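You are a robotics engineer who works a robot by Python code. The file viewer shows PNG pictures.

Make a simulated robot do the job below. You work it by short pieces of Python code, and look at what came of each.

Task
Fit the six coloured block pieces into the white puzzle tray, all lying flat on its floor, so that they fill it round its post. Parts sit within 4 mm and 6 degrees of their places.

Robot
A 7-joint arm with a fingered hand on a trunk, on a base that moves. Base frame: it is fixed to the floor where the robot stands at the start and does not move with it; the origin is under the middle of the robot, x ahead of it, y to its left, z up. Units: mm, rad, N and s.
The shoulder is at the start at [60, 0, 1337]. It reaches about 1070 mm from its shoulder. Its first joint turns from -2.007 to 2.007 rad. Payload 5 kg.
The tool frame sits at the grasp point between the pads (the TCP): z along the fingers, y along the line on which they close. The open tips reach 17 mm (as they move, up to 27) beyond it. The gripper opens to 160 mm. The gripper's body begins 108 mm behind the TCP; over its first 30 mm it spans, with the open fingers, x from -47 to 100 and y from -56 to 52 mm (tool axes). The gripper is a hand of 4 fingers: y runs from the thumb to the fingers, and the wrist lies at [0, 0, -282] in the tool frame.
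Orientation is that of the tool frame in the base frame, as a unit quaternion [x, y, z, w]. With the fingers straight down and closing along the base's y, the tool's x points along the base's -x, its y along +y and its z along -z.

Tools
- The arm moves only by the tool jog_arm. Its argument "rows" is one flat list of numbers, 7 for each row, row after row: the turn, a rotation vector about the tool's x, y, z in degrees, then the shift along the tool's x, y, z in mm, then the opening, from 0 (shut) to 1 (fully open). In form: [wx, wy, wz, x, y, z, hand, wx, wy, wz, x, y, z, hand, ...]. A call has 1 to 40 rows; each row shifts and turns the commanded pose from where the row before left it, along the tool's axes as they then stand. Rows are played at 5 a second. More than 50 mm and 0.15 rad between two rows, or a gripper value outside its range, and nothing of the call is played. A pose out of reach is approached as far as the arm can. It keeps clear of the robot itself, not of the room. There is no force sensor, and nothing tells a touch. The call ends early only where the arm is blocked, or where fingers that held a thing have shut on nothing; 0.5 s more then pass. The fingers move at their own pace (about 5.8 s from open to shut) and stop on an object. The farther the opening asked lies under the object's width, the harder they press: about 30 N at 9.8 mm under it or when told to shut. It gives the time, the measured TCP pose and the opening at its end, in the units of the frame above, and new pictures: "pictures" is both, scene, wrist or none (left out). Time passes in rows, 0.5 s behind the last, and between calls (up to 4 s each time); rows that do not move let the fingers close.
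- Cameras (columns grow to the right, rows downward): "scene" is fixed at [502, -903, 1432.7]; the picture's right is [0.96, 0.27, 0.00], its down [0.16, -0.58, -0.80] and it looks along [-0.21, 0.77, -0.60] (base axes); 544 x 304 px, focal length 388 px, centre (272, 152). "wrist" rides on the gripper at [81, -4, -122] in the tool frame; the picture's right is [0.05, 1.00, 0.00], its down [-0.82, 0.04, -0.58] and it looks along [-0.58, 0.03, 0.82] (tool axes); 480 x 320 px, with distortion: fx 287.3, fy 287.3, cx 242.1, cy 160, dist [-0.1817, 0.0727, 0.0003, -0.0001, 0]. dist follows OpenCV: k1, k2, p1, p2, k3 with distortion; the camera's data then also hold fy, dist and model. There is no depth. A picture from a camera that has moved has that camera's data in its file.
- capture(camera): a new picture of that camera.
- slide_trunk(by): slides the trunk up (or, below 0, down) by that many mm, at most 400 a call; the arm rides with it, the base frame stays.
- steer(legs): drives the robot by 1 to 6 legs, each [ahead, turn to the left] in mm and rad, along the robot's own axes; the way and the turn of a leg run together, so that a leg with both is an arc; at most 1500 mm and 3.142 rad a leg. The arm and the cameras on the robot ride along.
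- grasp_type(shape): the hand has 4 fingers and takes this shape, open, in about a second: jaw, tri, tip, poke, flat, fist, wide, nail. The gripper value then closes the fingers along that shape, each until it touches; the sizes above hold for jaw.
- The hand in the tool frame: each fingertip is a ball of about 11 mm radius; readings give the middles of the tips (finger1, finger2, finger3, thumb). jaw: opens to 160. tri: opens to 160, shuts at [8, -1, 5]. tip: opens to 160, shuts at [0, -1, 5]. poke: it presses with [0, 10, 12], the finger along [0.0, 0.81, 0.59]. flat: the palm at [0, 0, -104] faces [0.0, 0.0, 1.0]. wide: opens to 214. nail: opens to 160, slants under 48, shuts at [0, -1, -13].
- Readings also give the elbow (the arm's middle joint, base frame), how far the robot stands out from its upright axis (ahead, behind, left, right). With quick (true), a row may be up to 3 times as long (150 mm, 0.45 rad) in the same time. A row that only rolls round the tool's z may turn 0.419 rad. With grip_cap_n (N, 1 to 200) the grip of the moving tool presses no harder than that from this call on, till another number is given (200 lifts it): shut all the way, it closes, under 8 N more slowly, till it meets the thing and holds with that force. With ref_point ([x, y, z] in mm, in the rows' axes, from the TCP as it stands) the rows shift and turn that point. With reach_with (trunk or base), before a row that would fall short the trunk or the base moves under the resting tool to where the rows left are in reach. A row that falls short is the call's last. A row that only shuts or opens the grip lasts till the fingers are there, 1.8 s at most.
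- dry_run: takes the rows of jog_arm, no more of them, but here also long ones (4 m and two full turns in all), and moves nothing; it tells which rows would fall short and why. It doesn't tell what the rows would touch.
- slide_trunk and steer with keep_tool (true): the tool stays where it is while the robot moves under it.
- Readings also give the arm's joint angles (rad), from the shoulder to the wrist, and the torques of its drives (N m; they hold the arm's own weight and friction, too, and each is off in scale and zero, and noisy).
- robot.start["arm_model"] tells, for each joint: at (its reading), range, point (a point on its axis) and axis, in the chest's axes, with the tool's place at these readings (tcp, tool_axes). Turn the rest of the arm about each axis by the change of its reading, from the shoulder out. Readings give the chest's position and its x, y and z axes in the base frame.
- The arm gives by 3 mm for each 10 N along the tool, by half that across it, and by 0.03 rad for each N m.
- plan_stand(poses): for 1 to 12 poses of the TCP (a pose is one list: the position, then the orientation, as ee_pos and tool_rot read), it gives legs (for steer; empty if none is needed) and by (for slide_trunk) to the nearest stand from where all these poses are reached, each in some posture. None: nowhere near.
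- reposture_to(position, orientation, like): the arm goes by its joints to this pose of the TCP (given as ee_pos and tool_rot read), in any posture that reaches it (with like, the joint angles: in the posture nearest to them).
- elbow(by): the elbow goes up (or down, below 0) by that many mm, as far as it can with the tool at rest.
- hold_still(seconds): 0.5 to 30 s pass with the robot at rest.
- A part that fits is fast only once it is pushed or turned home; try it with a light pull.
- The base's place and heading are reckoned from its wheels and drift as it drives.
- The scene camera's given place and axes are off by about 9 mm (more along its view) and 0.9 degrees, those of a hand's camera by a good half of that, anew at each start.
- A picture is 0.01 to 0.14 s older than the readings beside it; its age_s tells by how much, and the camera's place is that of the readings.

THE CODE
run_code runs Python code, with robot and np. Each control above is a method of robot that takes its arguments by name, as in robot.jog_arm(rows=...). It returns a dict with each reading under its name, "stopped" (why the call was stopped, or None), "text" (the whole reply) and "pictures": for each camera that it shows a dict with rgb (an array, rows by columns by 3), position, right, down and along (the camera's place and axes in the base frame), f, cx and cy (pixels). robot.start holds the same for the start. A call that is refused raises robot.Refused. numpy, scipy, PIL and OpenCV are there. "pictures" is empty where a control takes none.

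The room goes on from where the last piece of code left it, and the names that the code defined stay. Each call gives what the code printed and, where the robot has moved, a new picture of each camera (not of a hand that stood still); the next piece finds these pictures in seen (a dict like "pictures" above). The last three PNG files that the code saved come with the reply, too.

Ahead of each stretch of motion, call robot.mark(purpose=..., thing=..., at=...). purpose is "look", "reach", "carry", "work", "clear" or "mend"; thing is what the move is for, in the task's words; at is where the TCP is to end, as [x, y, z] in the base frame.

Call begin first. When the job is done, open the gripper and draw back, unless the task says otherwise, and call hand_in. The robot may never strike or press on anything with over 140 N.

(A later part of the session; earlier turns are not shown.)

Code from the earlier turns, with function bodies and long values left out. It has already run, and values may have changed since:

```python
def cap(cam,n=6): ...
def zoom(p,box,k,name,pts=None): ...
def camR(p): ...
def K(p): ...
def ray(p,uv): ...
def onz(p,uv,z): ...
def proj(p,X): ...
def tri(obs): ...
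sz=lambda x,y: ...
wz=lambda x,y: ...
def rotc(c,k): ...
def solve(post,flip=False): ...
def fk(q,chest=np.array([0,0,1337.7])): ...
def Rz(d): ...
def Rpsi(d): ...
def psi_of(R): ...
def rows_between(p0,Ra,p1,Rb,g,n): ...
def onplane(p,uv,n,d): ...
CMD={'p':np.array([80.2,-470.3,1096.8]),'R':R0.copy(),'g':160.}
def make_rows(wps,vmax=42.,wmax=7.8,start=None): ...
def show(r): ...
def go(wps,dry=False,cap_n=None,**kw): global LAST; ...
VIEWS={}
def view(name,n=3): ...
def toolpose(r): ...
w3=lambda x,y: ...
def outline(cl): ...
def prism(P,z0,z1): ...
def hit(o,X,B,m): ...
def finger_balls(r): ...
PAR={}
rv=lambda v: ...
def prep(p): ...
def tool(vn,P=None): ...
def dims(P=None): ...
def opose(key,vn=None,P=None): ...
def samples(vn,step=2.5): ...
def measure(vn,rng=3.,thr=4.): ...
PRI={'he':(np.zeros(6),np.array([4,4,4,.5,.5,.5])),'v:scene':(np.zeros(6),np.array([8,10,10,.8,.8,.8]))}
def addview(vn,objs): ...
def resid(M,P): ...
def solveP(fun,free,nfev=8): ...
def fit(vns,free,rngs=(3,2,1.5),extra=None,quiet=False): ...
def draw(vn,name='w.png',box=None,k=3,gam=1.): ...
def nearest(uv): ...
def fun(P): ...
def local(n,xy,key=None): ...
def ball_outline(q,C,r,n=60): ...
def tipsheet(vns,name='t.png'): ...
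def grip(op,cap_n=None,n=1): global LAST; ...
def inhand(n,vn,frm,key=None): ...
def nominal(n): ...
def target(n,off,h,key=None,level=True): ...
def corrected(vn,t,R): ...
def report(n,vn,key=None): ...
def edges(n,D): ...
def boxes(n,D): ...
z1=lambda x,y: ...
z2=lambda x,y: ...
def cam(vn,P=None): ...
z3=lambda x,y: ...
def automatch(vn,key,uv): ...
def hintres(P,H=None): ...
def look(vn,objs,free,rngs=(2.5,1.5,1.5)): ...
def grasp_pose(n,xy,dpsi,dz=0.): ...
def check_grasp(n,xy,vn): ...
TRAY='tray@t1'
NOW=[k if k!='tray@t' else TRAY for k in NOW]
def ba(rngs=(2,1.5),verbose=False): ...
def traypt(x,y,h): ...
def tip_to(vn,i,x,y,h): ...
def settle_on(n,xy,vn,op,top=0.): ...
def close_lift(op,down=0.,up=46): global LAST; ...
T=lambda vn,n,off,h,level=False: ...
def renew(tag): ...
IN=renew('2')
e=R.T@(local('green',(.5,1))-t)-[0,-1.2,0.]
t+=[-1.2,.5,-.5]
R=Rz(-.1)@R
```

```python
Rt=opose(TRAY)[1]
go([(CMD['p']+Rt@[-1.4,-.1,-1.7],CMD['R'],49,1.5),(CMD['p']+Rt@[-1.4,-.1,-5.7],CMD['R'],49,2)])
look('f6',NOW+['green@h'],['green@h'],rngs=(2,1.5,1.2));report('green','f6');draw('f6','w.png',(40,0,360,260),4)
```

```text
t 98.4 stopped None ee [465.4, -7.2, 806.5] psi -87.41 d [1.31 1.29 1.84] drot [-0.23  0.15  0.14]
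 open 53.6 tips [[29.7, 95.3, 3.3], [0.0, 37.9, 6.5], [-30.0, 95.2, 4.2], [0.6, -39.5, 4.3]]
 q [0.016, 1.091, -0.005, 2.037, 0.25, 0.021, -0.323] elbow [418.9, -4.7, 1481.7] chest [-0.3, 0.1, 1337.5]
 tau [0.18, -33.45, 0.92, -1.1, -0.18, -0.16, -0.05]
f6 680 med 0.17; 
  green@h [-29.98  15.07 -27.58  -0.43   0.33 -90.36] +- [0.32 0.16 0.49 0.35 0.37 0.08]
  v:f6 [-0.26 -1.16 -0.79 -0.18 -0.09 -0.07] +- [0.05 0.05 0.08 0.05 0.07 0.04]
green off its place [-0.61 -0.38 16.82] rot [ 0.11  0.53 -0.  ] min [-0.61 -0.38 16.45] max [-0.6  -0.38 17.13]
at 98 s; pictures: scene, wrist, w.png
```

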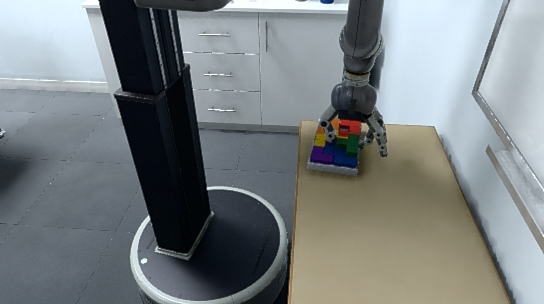

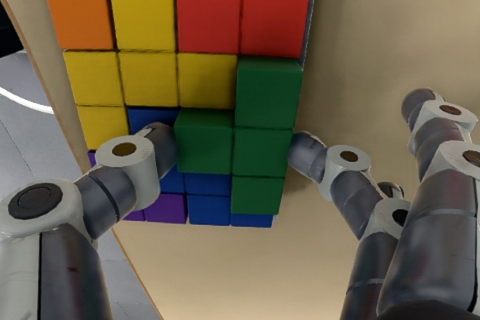

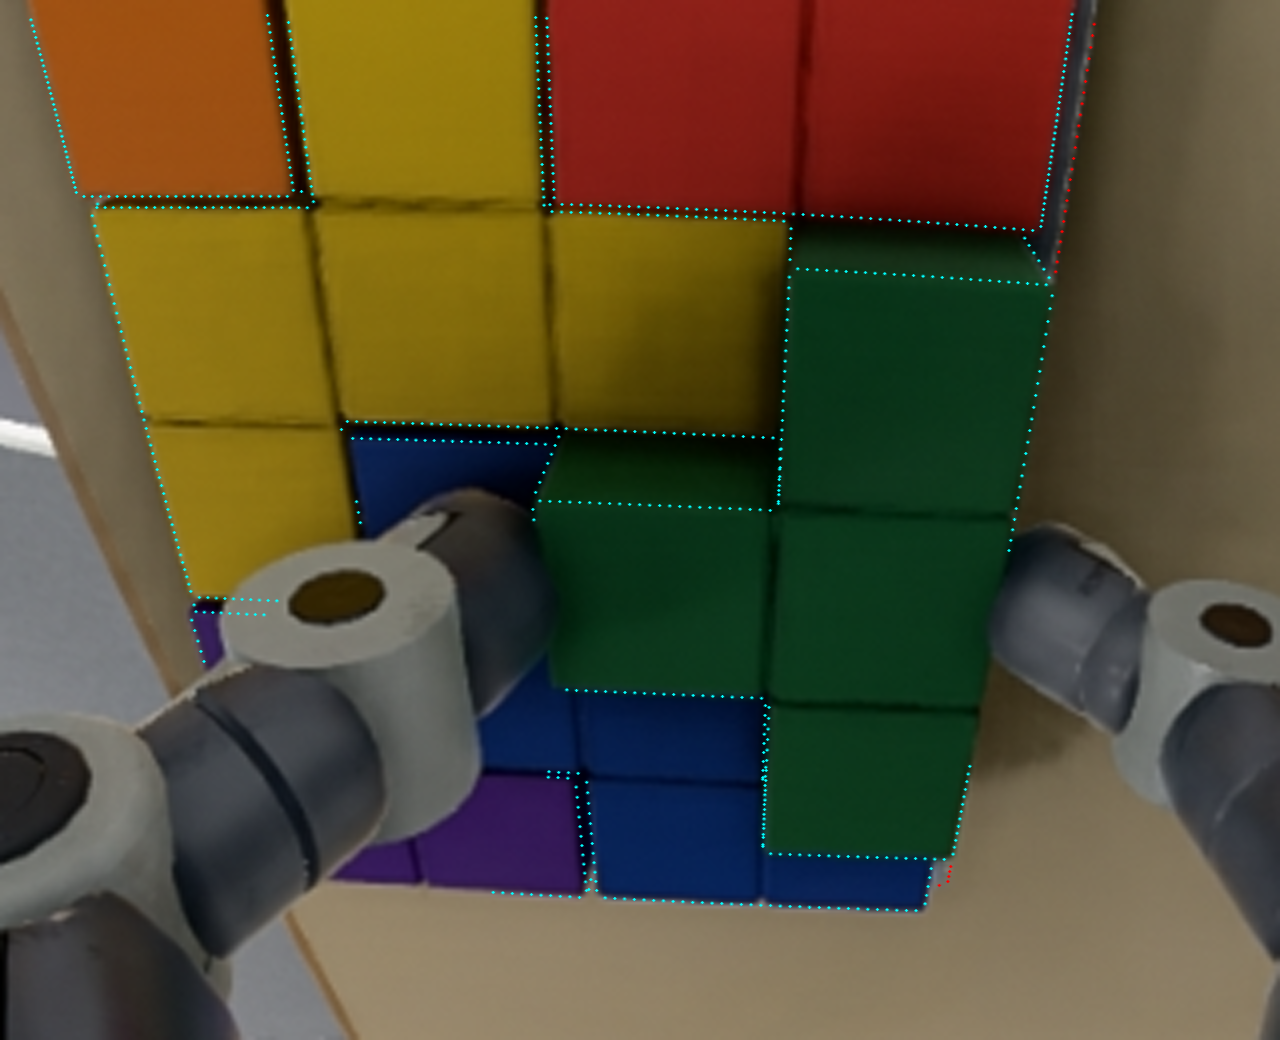

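```python
robot.mark(purpose='clear',thing='green block piece',at=[float(x) for x in CMD['p']+[-30,50,130]])
grip(72)
PAR['green@i2']=nominal('green')+[.3,-.3,0];NOW.append('green@i2');IN.append('green@i2')
look('f7',NOW,IN,rngs=(2.5,1.5,1.2))
for k in IN:print(k,PAR[k]-nominal(k.split('@')[0]))
draw('f7','w.png',(40,0,360,260),4)
```

```text
t 99.9 stopped None ee [464.8, -9.1, 804.5] psi -87.41 d [ 0.71 -0.61 -0.16] drot [-0.14  0.07  0.14]
 open 75.3 tips [[30.2, 123.3, -13.1], [-0.3, 47.1, 7.5], [-30.0, 122.3, -14.0], [0.5, -51.7, 3.4]]
 q [0.017, 1.093, -0.003, 2.039, 0.251, 0.012, -0.323] elbow [421.4, -8.5, 1480.6] chest [-0.2, 0.1, 1337.4]
 tau [1.11, -36.53, 0.97, -0.81, -0.06, -0.38, -0.01]
f7 898 med 0.16; 
  purple@i2 [-15.65 -90.98  89.95] +- [0.15 0.24 0.27]
  orange@i2 [-45.22  30.75   0.14] +- [0.12 0.21 0.24]
  blue@i2 [ 46.11 -90.63  90.16] +- [0.14 0.22 0.16]
  red@i2 [ 46.64  90.13 179.9 ] +- [0.19 0.21 0.16]
  yellow@i2 [ 15.77  30.43 180.  ] +- [0.1  0.2  0.08]
  green@i2 [ 45.46  -0.24 180.3 ] +- [0.15 0.21 0.14]
  v:f7 [-0.1   0.57 -0.62 -0.12  0.03 -0.01] +- [0.07 0.21 0.1  0.06 0.07 0.05]
purple@i2 [-0.68 -1.15 -0.05]
orange@i2 [-0.31  0.81  0.14]
blue@i2 [ 1.2  -0.8   0.16]
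red@i2 [ 1.73  0.3  -0.1 ]
yellow@i2 [0.8  0.49 0.  ]
green@i2 [ 0.54 -0.24  0.3 ]
at 100 s; pictures: scene, wrist, w.png
```

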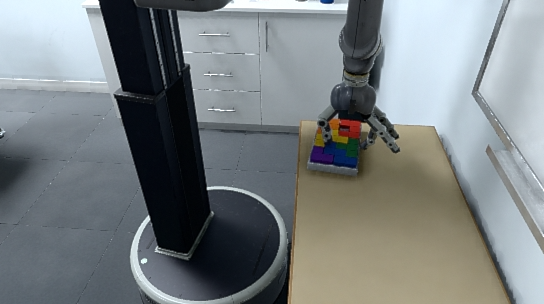

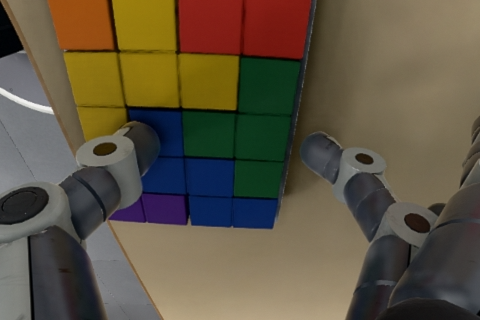

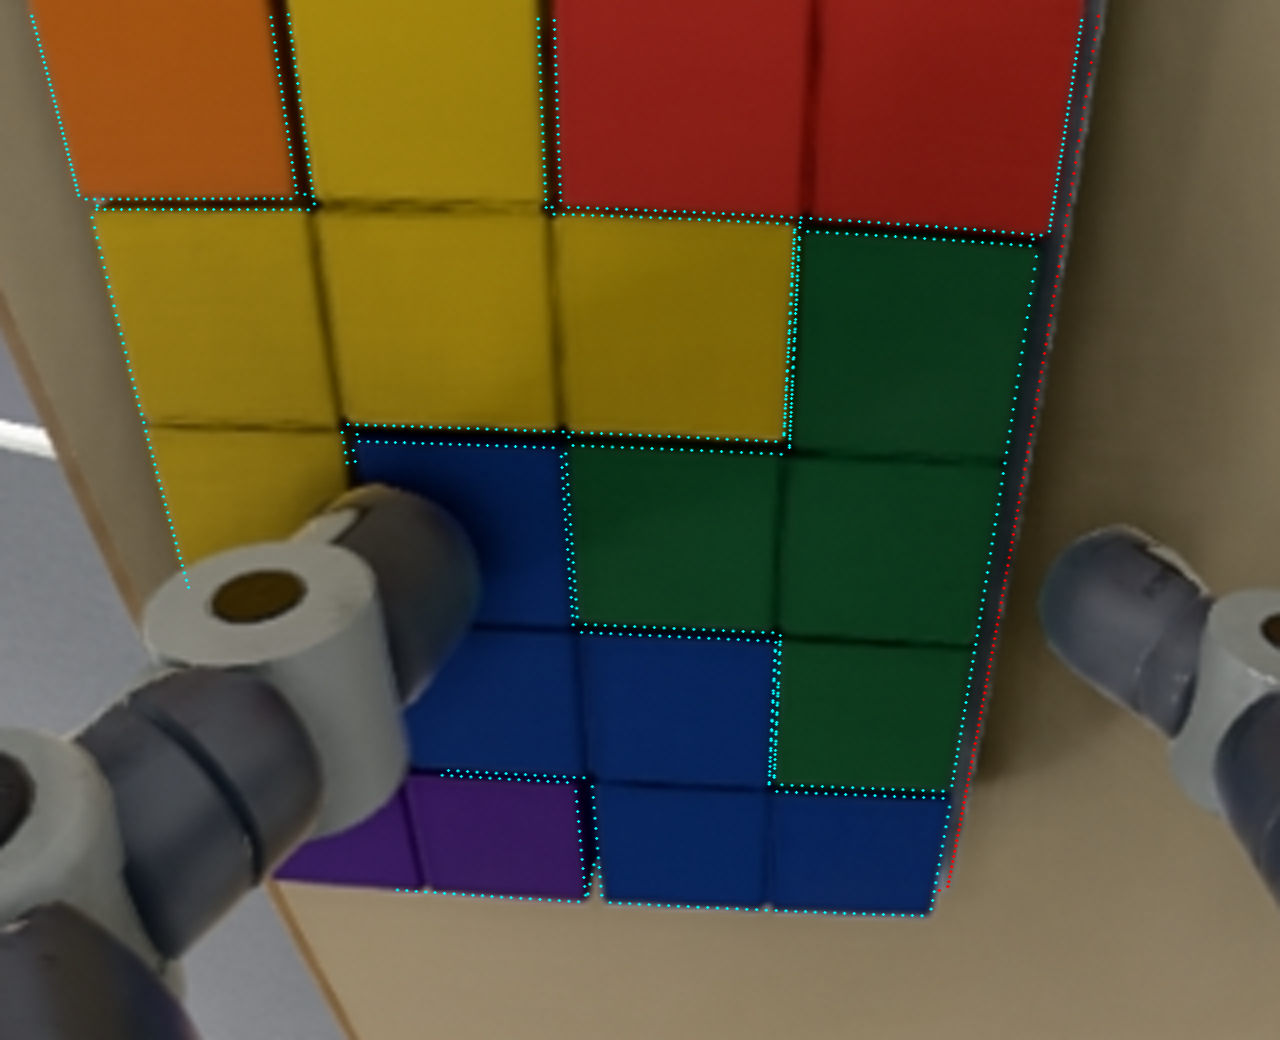

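```python
go([(CMD['p']+[0,0,22],CMD['R'],80,12),(CMD['p']+[-30,50,130],CMD['R'],130,26)])
PAR['tray@t2']=PAR[TRAY].copy();NOW=[k if k!=TRAY else 'tray@t2' for k in NOW];old=TRAY;TRAY='tray@t2'
for k in IN:PRI[k]=(nominal(k.split('@')[0]),np.array([2,2,2.]))
look('g1',NOW,IN+[TRAY],rngs=(2,1.5,1.2))
for k in IN:print(k,PAR[k]-nominal(k.split('@')[0]))
VIEWS['scene2'],_=cap('scene',3)
FK=[]
for k in IN:
    t,R=opose(k,'g1');kf=k.split('@')[0]+'@f';PAR[kf]=np.r_[t,0,0,PAR[k][2]+PAR[TRAY][2]];FK.append(kf)
for vn in('g1','f7'):VIEWS[vn]['objs']=[TRAY]+FK
fit(['g1','f7'],FK+['v:f7'],rngs=(1.5,1.2),quiet=True)
for kf in FK:report(kf.split('@')[0],'g1',kf)
zoom(VIEWS['g1'],(130,0,350,240),5,'w.png');zoom(VIEWS['scene2'],(290,105,380,185),11,'s.png')
```

```text
t 102.4 stopped None ee [434.5, 42.1, 936.6] psi -87.41 d [0.41 0.59 1.94] drot [0.18 0.08 0.14]
 open 129.3 tips [[30.4, 124.8, -14.7], [0.3, 74.7, 7.4], [-29.6, 125.1, -14.4], [0.1, -77.9, 3.5]]
 q [-0.152, 0.721, -0.051, 2.288, 0.257, 0.162, -0.267] elbow [343.6, 41.3, 1598.8] chest [-0.2, 0.1, 1337.4]
 tau [-0.18, -30.72, 0.28, -2.34, -0.06, -0.05, -0.02]
g1 866 med 0.18; 
  purple@i2 [-15.3  -91.75  90.17] +- [0.23 0.28 0.34]
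  orange@i2 [-45.52  30.62   0.08] +- [0.14 0.22 0.25]
  blue@i2 [ 46.37 -91.36  89.83] +- [0.24 0.26 0.23]
  red@i2 [ 46.1   90.14 180.39] +- [0.23 0.19 0.22]
  yellow@i2 [ 15.39  29.97 180.11] +- [0.13 0.18 0.17]
  green@i2 [ 44.86  -0.71 180.41] +- [0.25 0.22 0.43]
  tray@t2 [433.82  21.79   1.93] +- [0.86 0.85 0.17]
  v:g1 [-0.    0.   -1.13  0.01 -0.04 -0.  ] +- [0.8  0.8  0.25 0.1  0.1  0.15]
purple@i2 [-0.33 -1.92  0.17]
orange@i2 [-0.6   0.67  0.08]
blue@i2 [ 1.45 -1.52 -0.17]
red@i2 [1.19 0.31 0.39]
yellow@i2 [0.42 0.03 0.11]
green@i2 [-0.06 -0.71  0.41]
purple off its place [0.06 0.37 2.61] rot [ 1.87 -0.15 -0.3 ] min [-0.1   0.21  1.56] max [0.21 0.55 3.58]
orange off its place [-0.54  0.71  0.37] rot [-0.28 -0.18  0.22] min [-0.73  0.6   0.02] max [-0.38  0.83  0.56]
blue off its place [ 1.4  -0.35  1.79] rot [ 0.38  0.51 -0.33] min [ 1.15 -0.63  1.08] max [ 1.68 -0.11  2.48]
red off its place [ 1.45 -0.22  0.38] rot [-0.91 -0.26  0.25] min [ 1.25 -0.33 -0.43] max [ 1.64 -0.05  1.26]
yellow off its place [0.5  0.23 0.26] rot [ 0.12  0.02 -0.06] min [0.45 0.18 0.16] max [0.54 0.27 0.35]
green off its place [-0.06  2.54  5.27] rot [ 2.12 -0.08  0.14] min [-0.18  2.46  3.6 ] max [0.05 2.65 6.98]
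at 102 s; pictures: scene, wrist, w.png, s.png
```

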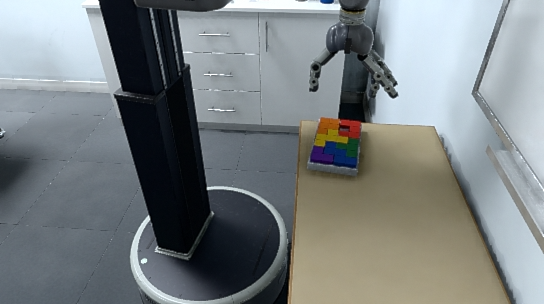

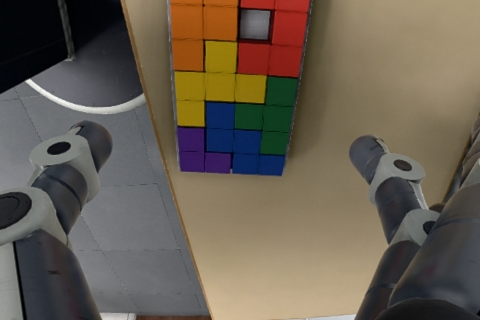

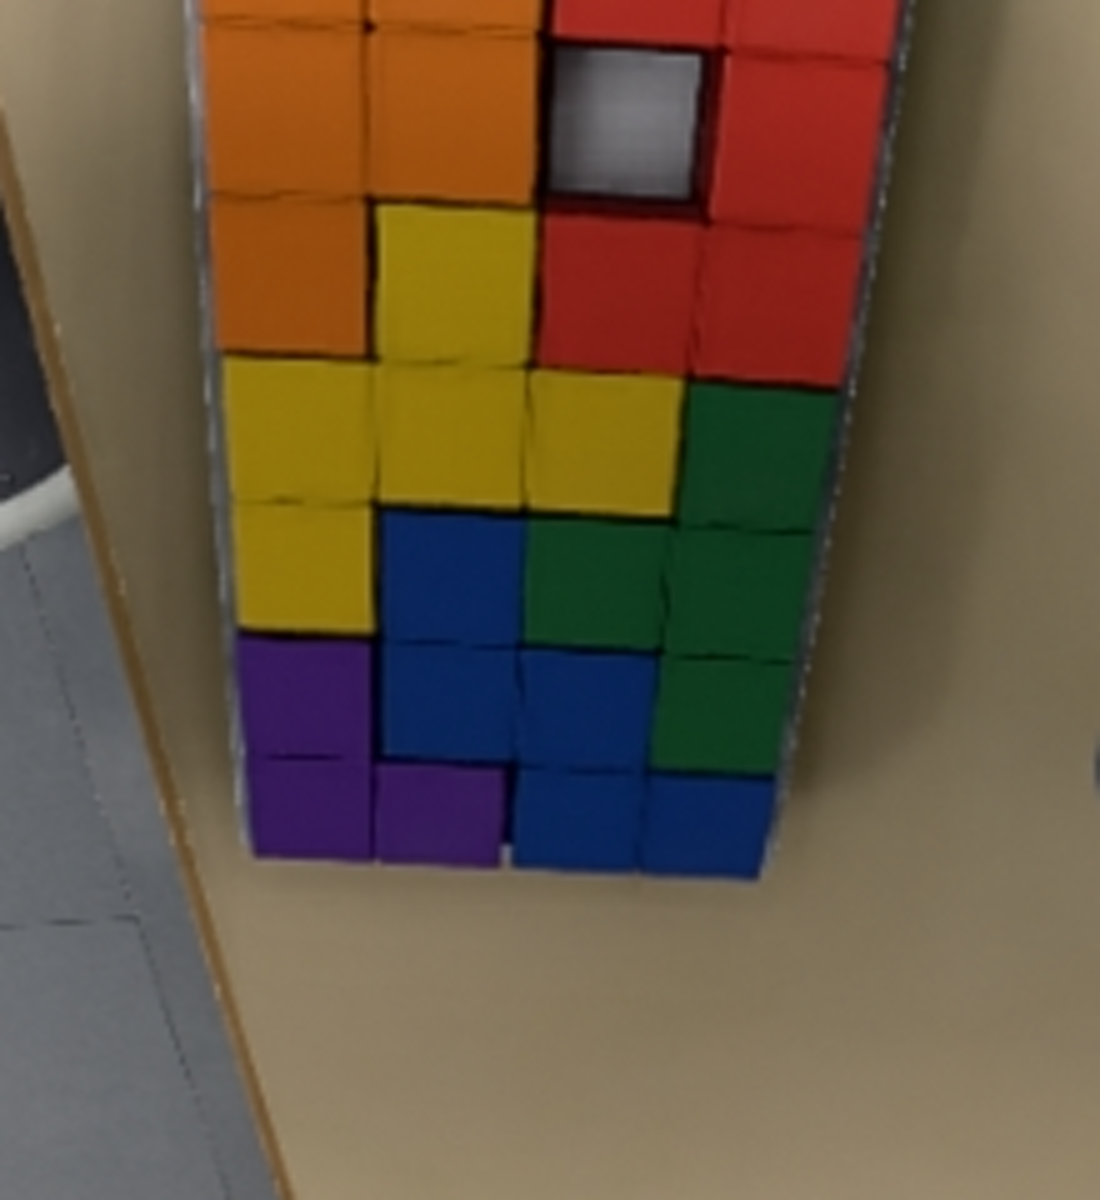

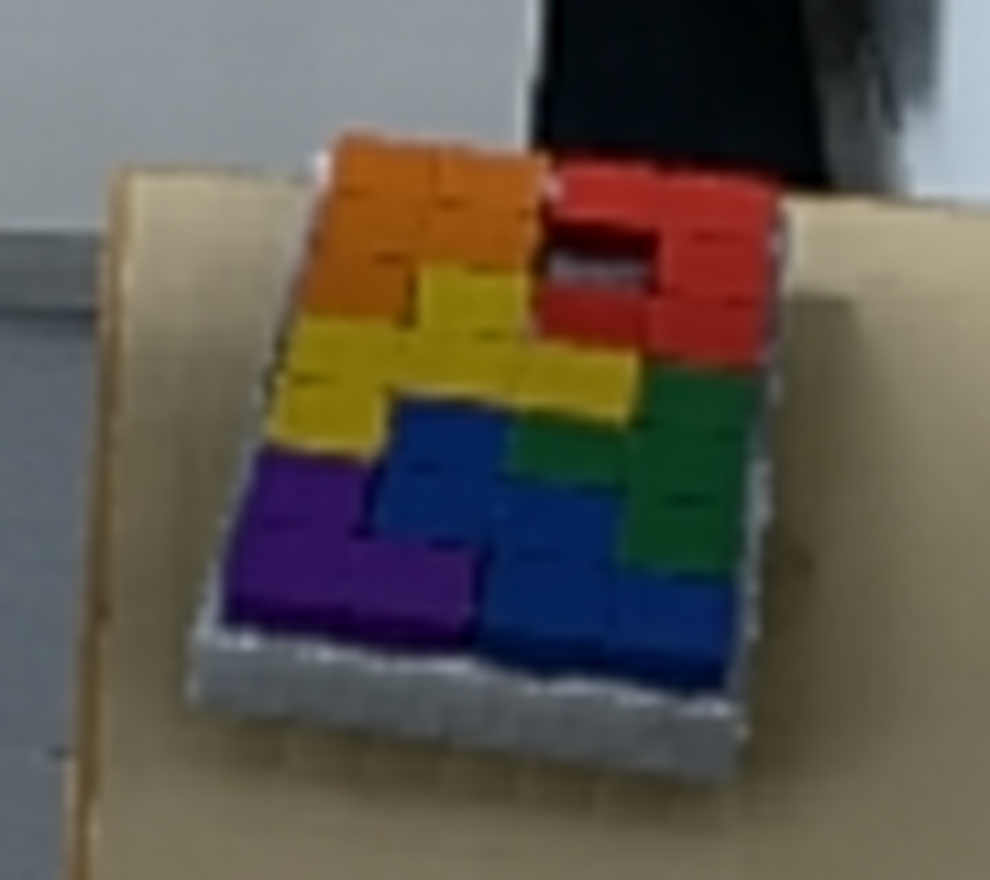

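```python
addview('scene2',[TRAY]+FK)
fit(['g1','f7','scene2'],FK+['v:f7','v:g1',TRAY],rngs=(3,2,1.5,1.2),quiet=True)
print('started from the raised fit')
for kf in FK:report(kf.split('@')[0],'g1',kf)
PAR[TRAY]=PAR[old].copy();PAR['v:g1'][:]=[.6,-1.3,-1.1,0,0,.15];PAR['v:f7'][:]=[-.1,.57,-.62,-.12,.03,0]
for k,kf in zip(IN,FK):
    t,R=opose(k,'g1');PAR[kf]=np.r_[t,0,0,PAR[k][2]+PAR[TRAY][2]]
draw('scene2','s.png',(295,110,375,185),12)
M=fit(['g1','f7','scene2'],FK+['v:f7','v:g1',TRAY],rngs=(1.5,1.5,1.2),quiet=True)
print('started flat; tray',PAR[TRAY],'at first',PAR['tray@t'])
for kf in FK:report(kf.split('@')[0],'g1',kf)
p=dict(VIEWS['f7']);p['rgb']=255*(p['rgb']/255)**.6;zoom(p,(150,30,320,235),6,'w.png')
```

```text
started from the raised fit
purple off its place [-0.44 -0.67  1.43] rot [ 1.2  -0.17 -0.25] min [-0.57 -0.8   0.72] max [-0.31 -0.54  2.06]
orange off its place [-0.38  0.63  0.96] rot [ 0.57 -0.11 -0.33] min [-0.62  0.45  0.51] max [-0.09  0.8   1.51]
blue off its place [ 1.51 -0.38  1.58] rot [ 0.75  0.14 -0.55] min [ 1.1  -0.84  0.92] max [1.97 0.02 2.31]
red off its place [1.95 0.18 1.1 ] rot [-0.07 -1.09 -0.07] min [1.89 0.13 0.62] max [2.01 0.21 1.87]
yellow off its place [0.54 0.18 0.9 ] rot [-0.02  0.14 -0.01] min [0.53 0.18 0.78] max [0.54 0.19 1.01]
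green off its place [1.   0.2  1.69] rot [ 0.9  -1.64  0.83] min [ 0.32 -0.23  0.6 ] max [1.66 0.64 3.24]
started flat; tray [434.27  21.15   2.09] at first [434.28  20.87   2.32]
purple off its place [-0.44 -0.64  1.44] rot [ 1.21 -0.19 -0.25] min [-0.57 -0.77  0.71] max [-0.31 -0.5   2.07]
orange off its place [-0.39  0.5   0.87] rot [-0.66 -0.3   0.29] min [-0.65  0.34  0.14] max [-0.19  0.65  1.33]
blue off its place [ 1.48 -0.37  1.58] rot [ 0.73  0.16 -0.58] min [ 1.05 -0.85  0.9 ] max [1.97 0.06 2.32]
red off its place [1.97 0.24 1.13] rot [-0.02 -1.23 -0.03] min [1.94 0.23 0.63] max [2.   0.25 1.96]
yellow off its place [0.45 0.19 0.82] rot [-0.04  0.18 -0.04] min [0.42 0.16 0.66] max [0.48 0.22 0.98]
green off its place [0.89 0.37 1.88] rot [ 0.98 -1.54  0.73] min [ 0.29 -0.01  0.81] max [1.47 0.76 3.45]
at 102 s; pictures: s.png, w.png
```

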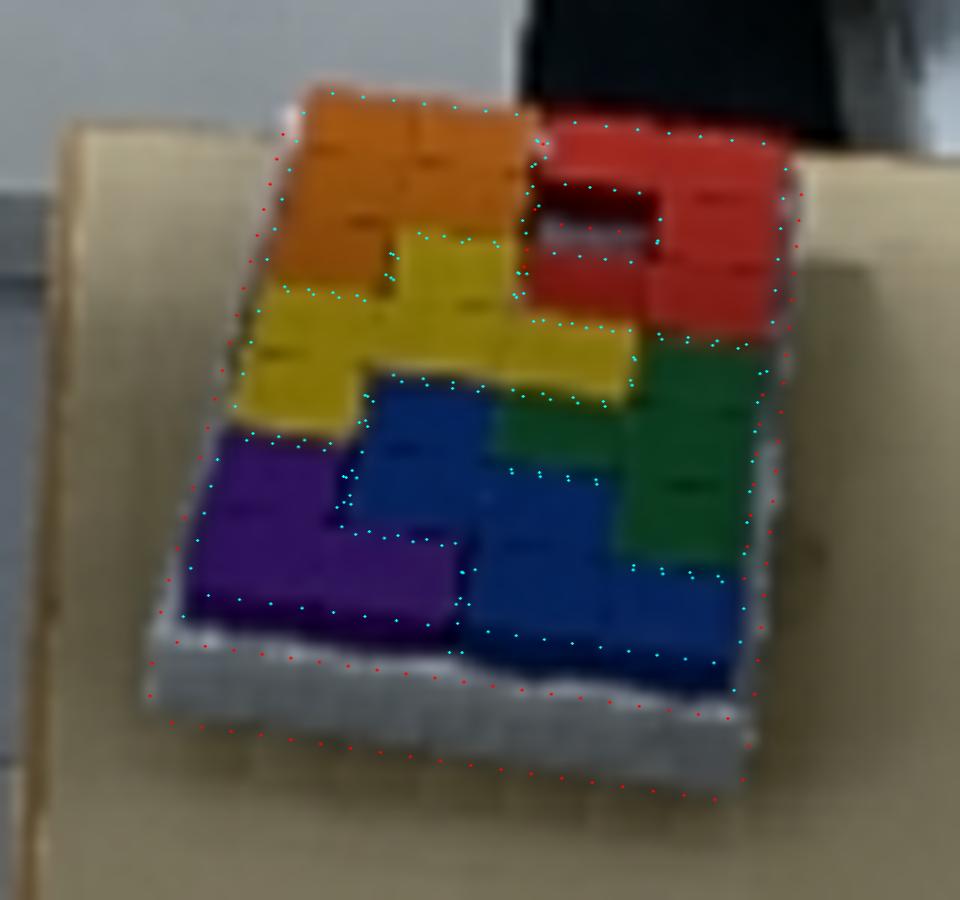

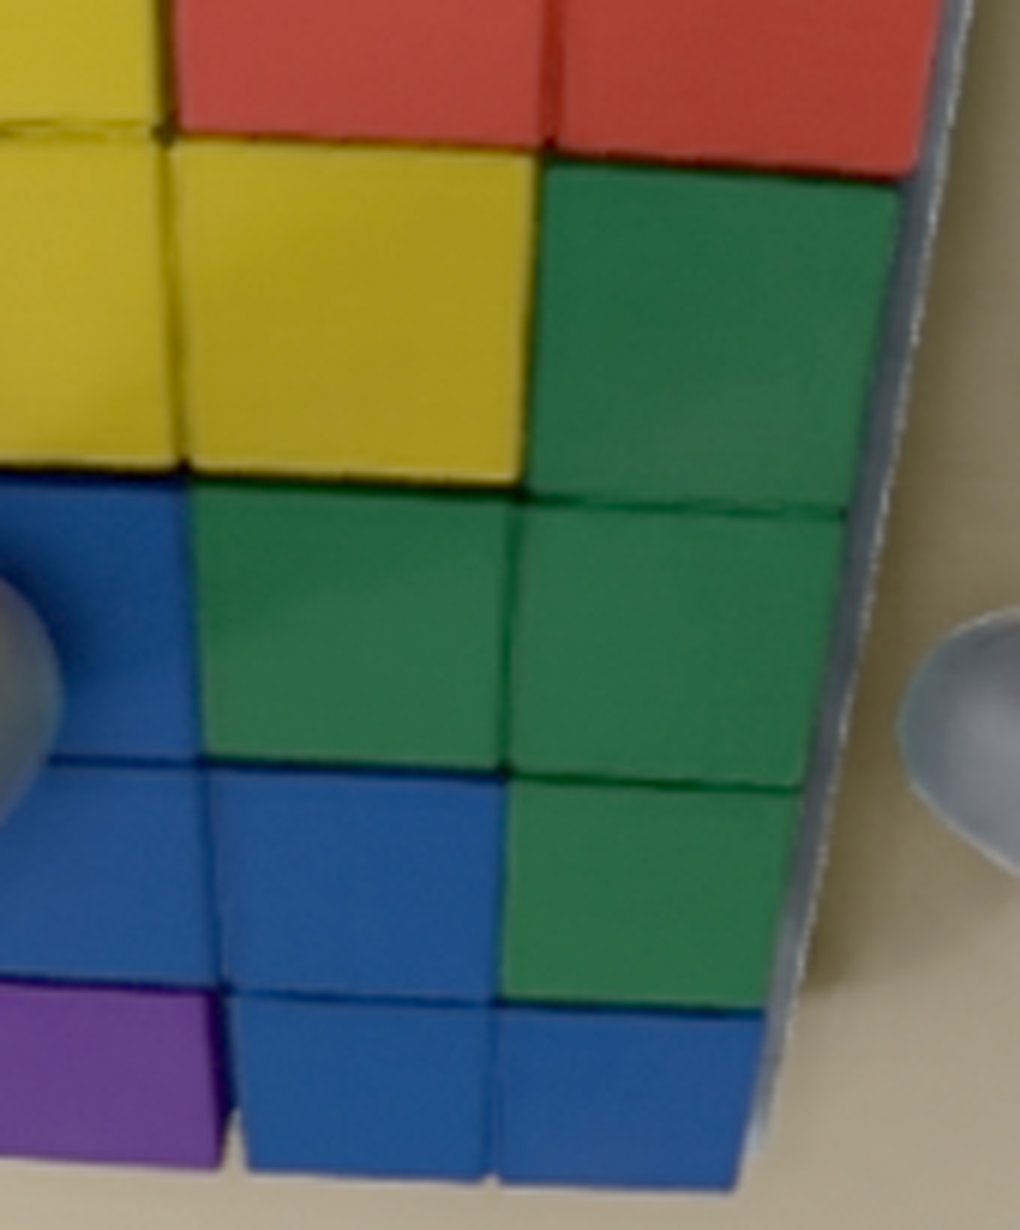

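Request:
hand_in()

```text
Handed in.
```

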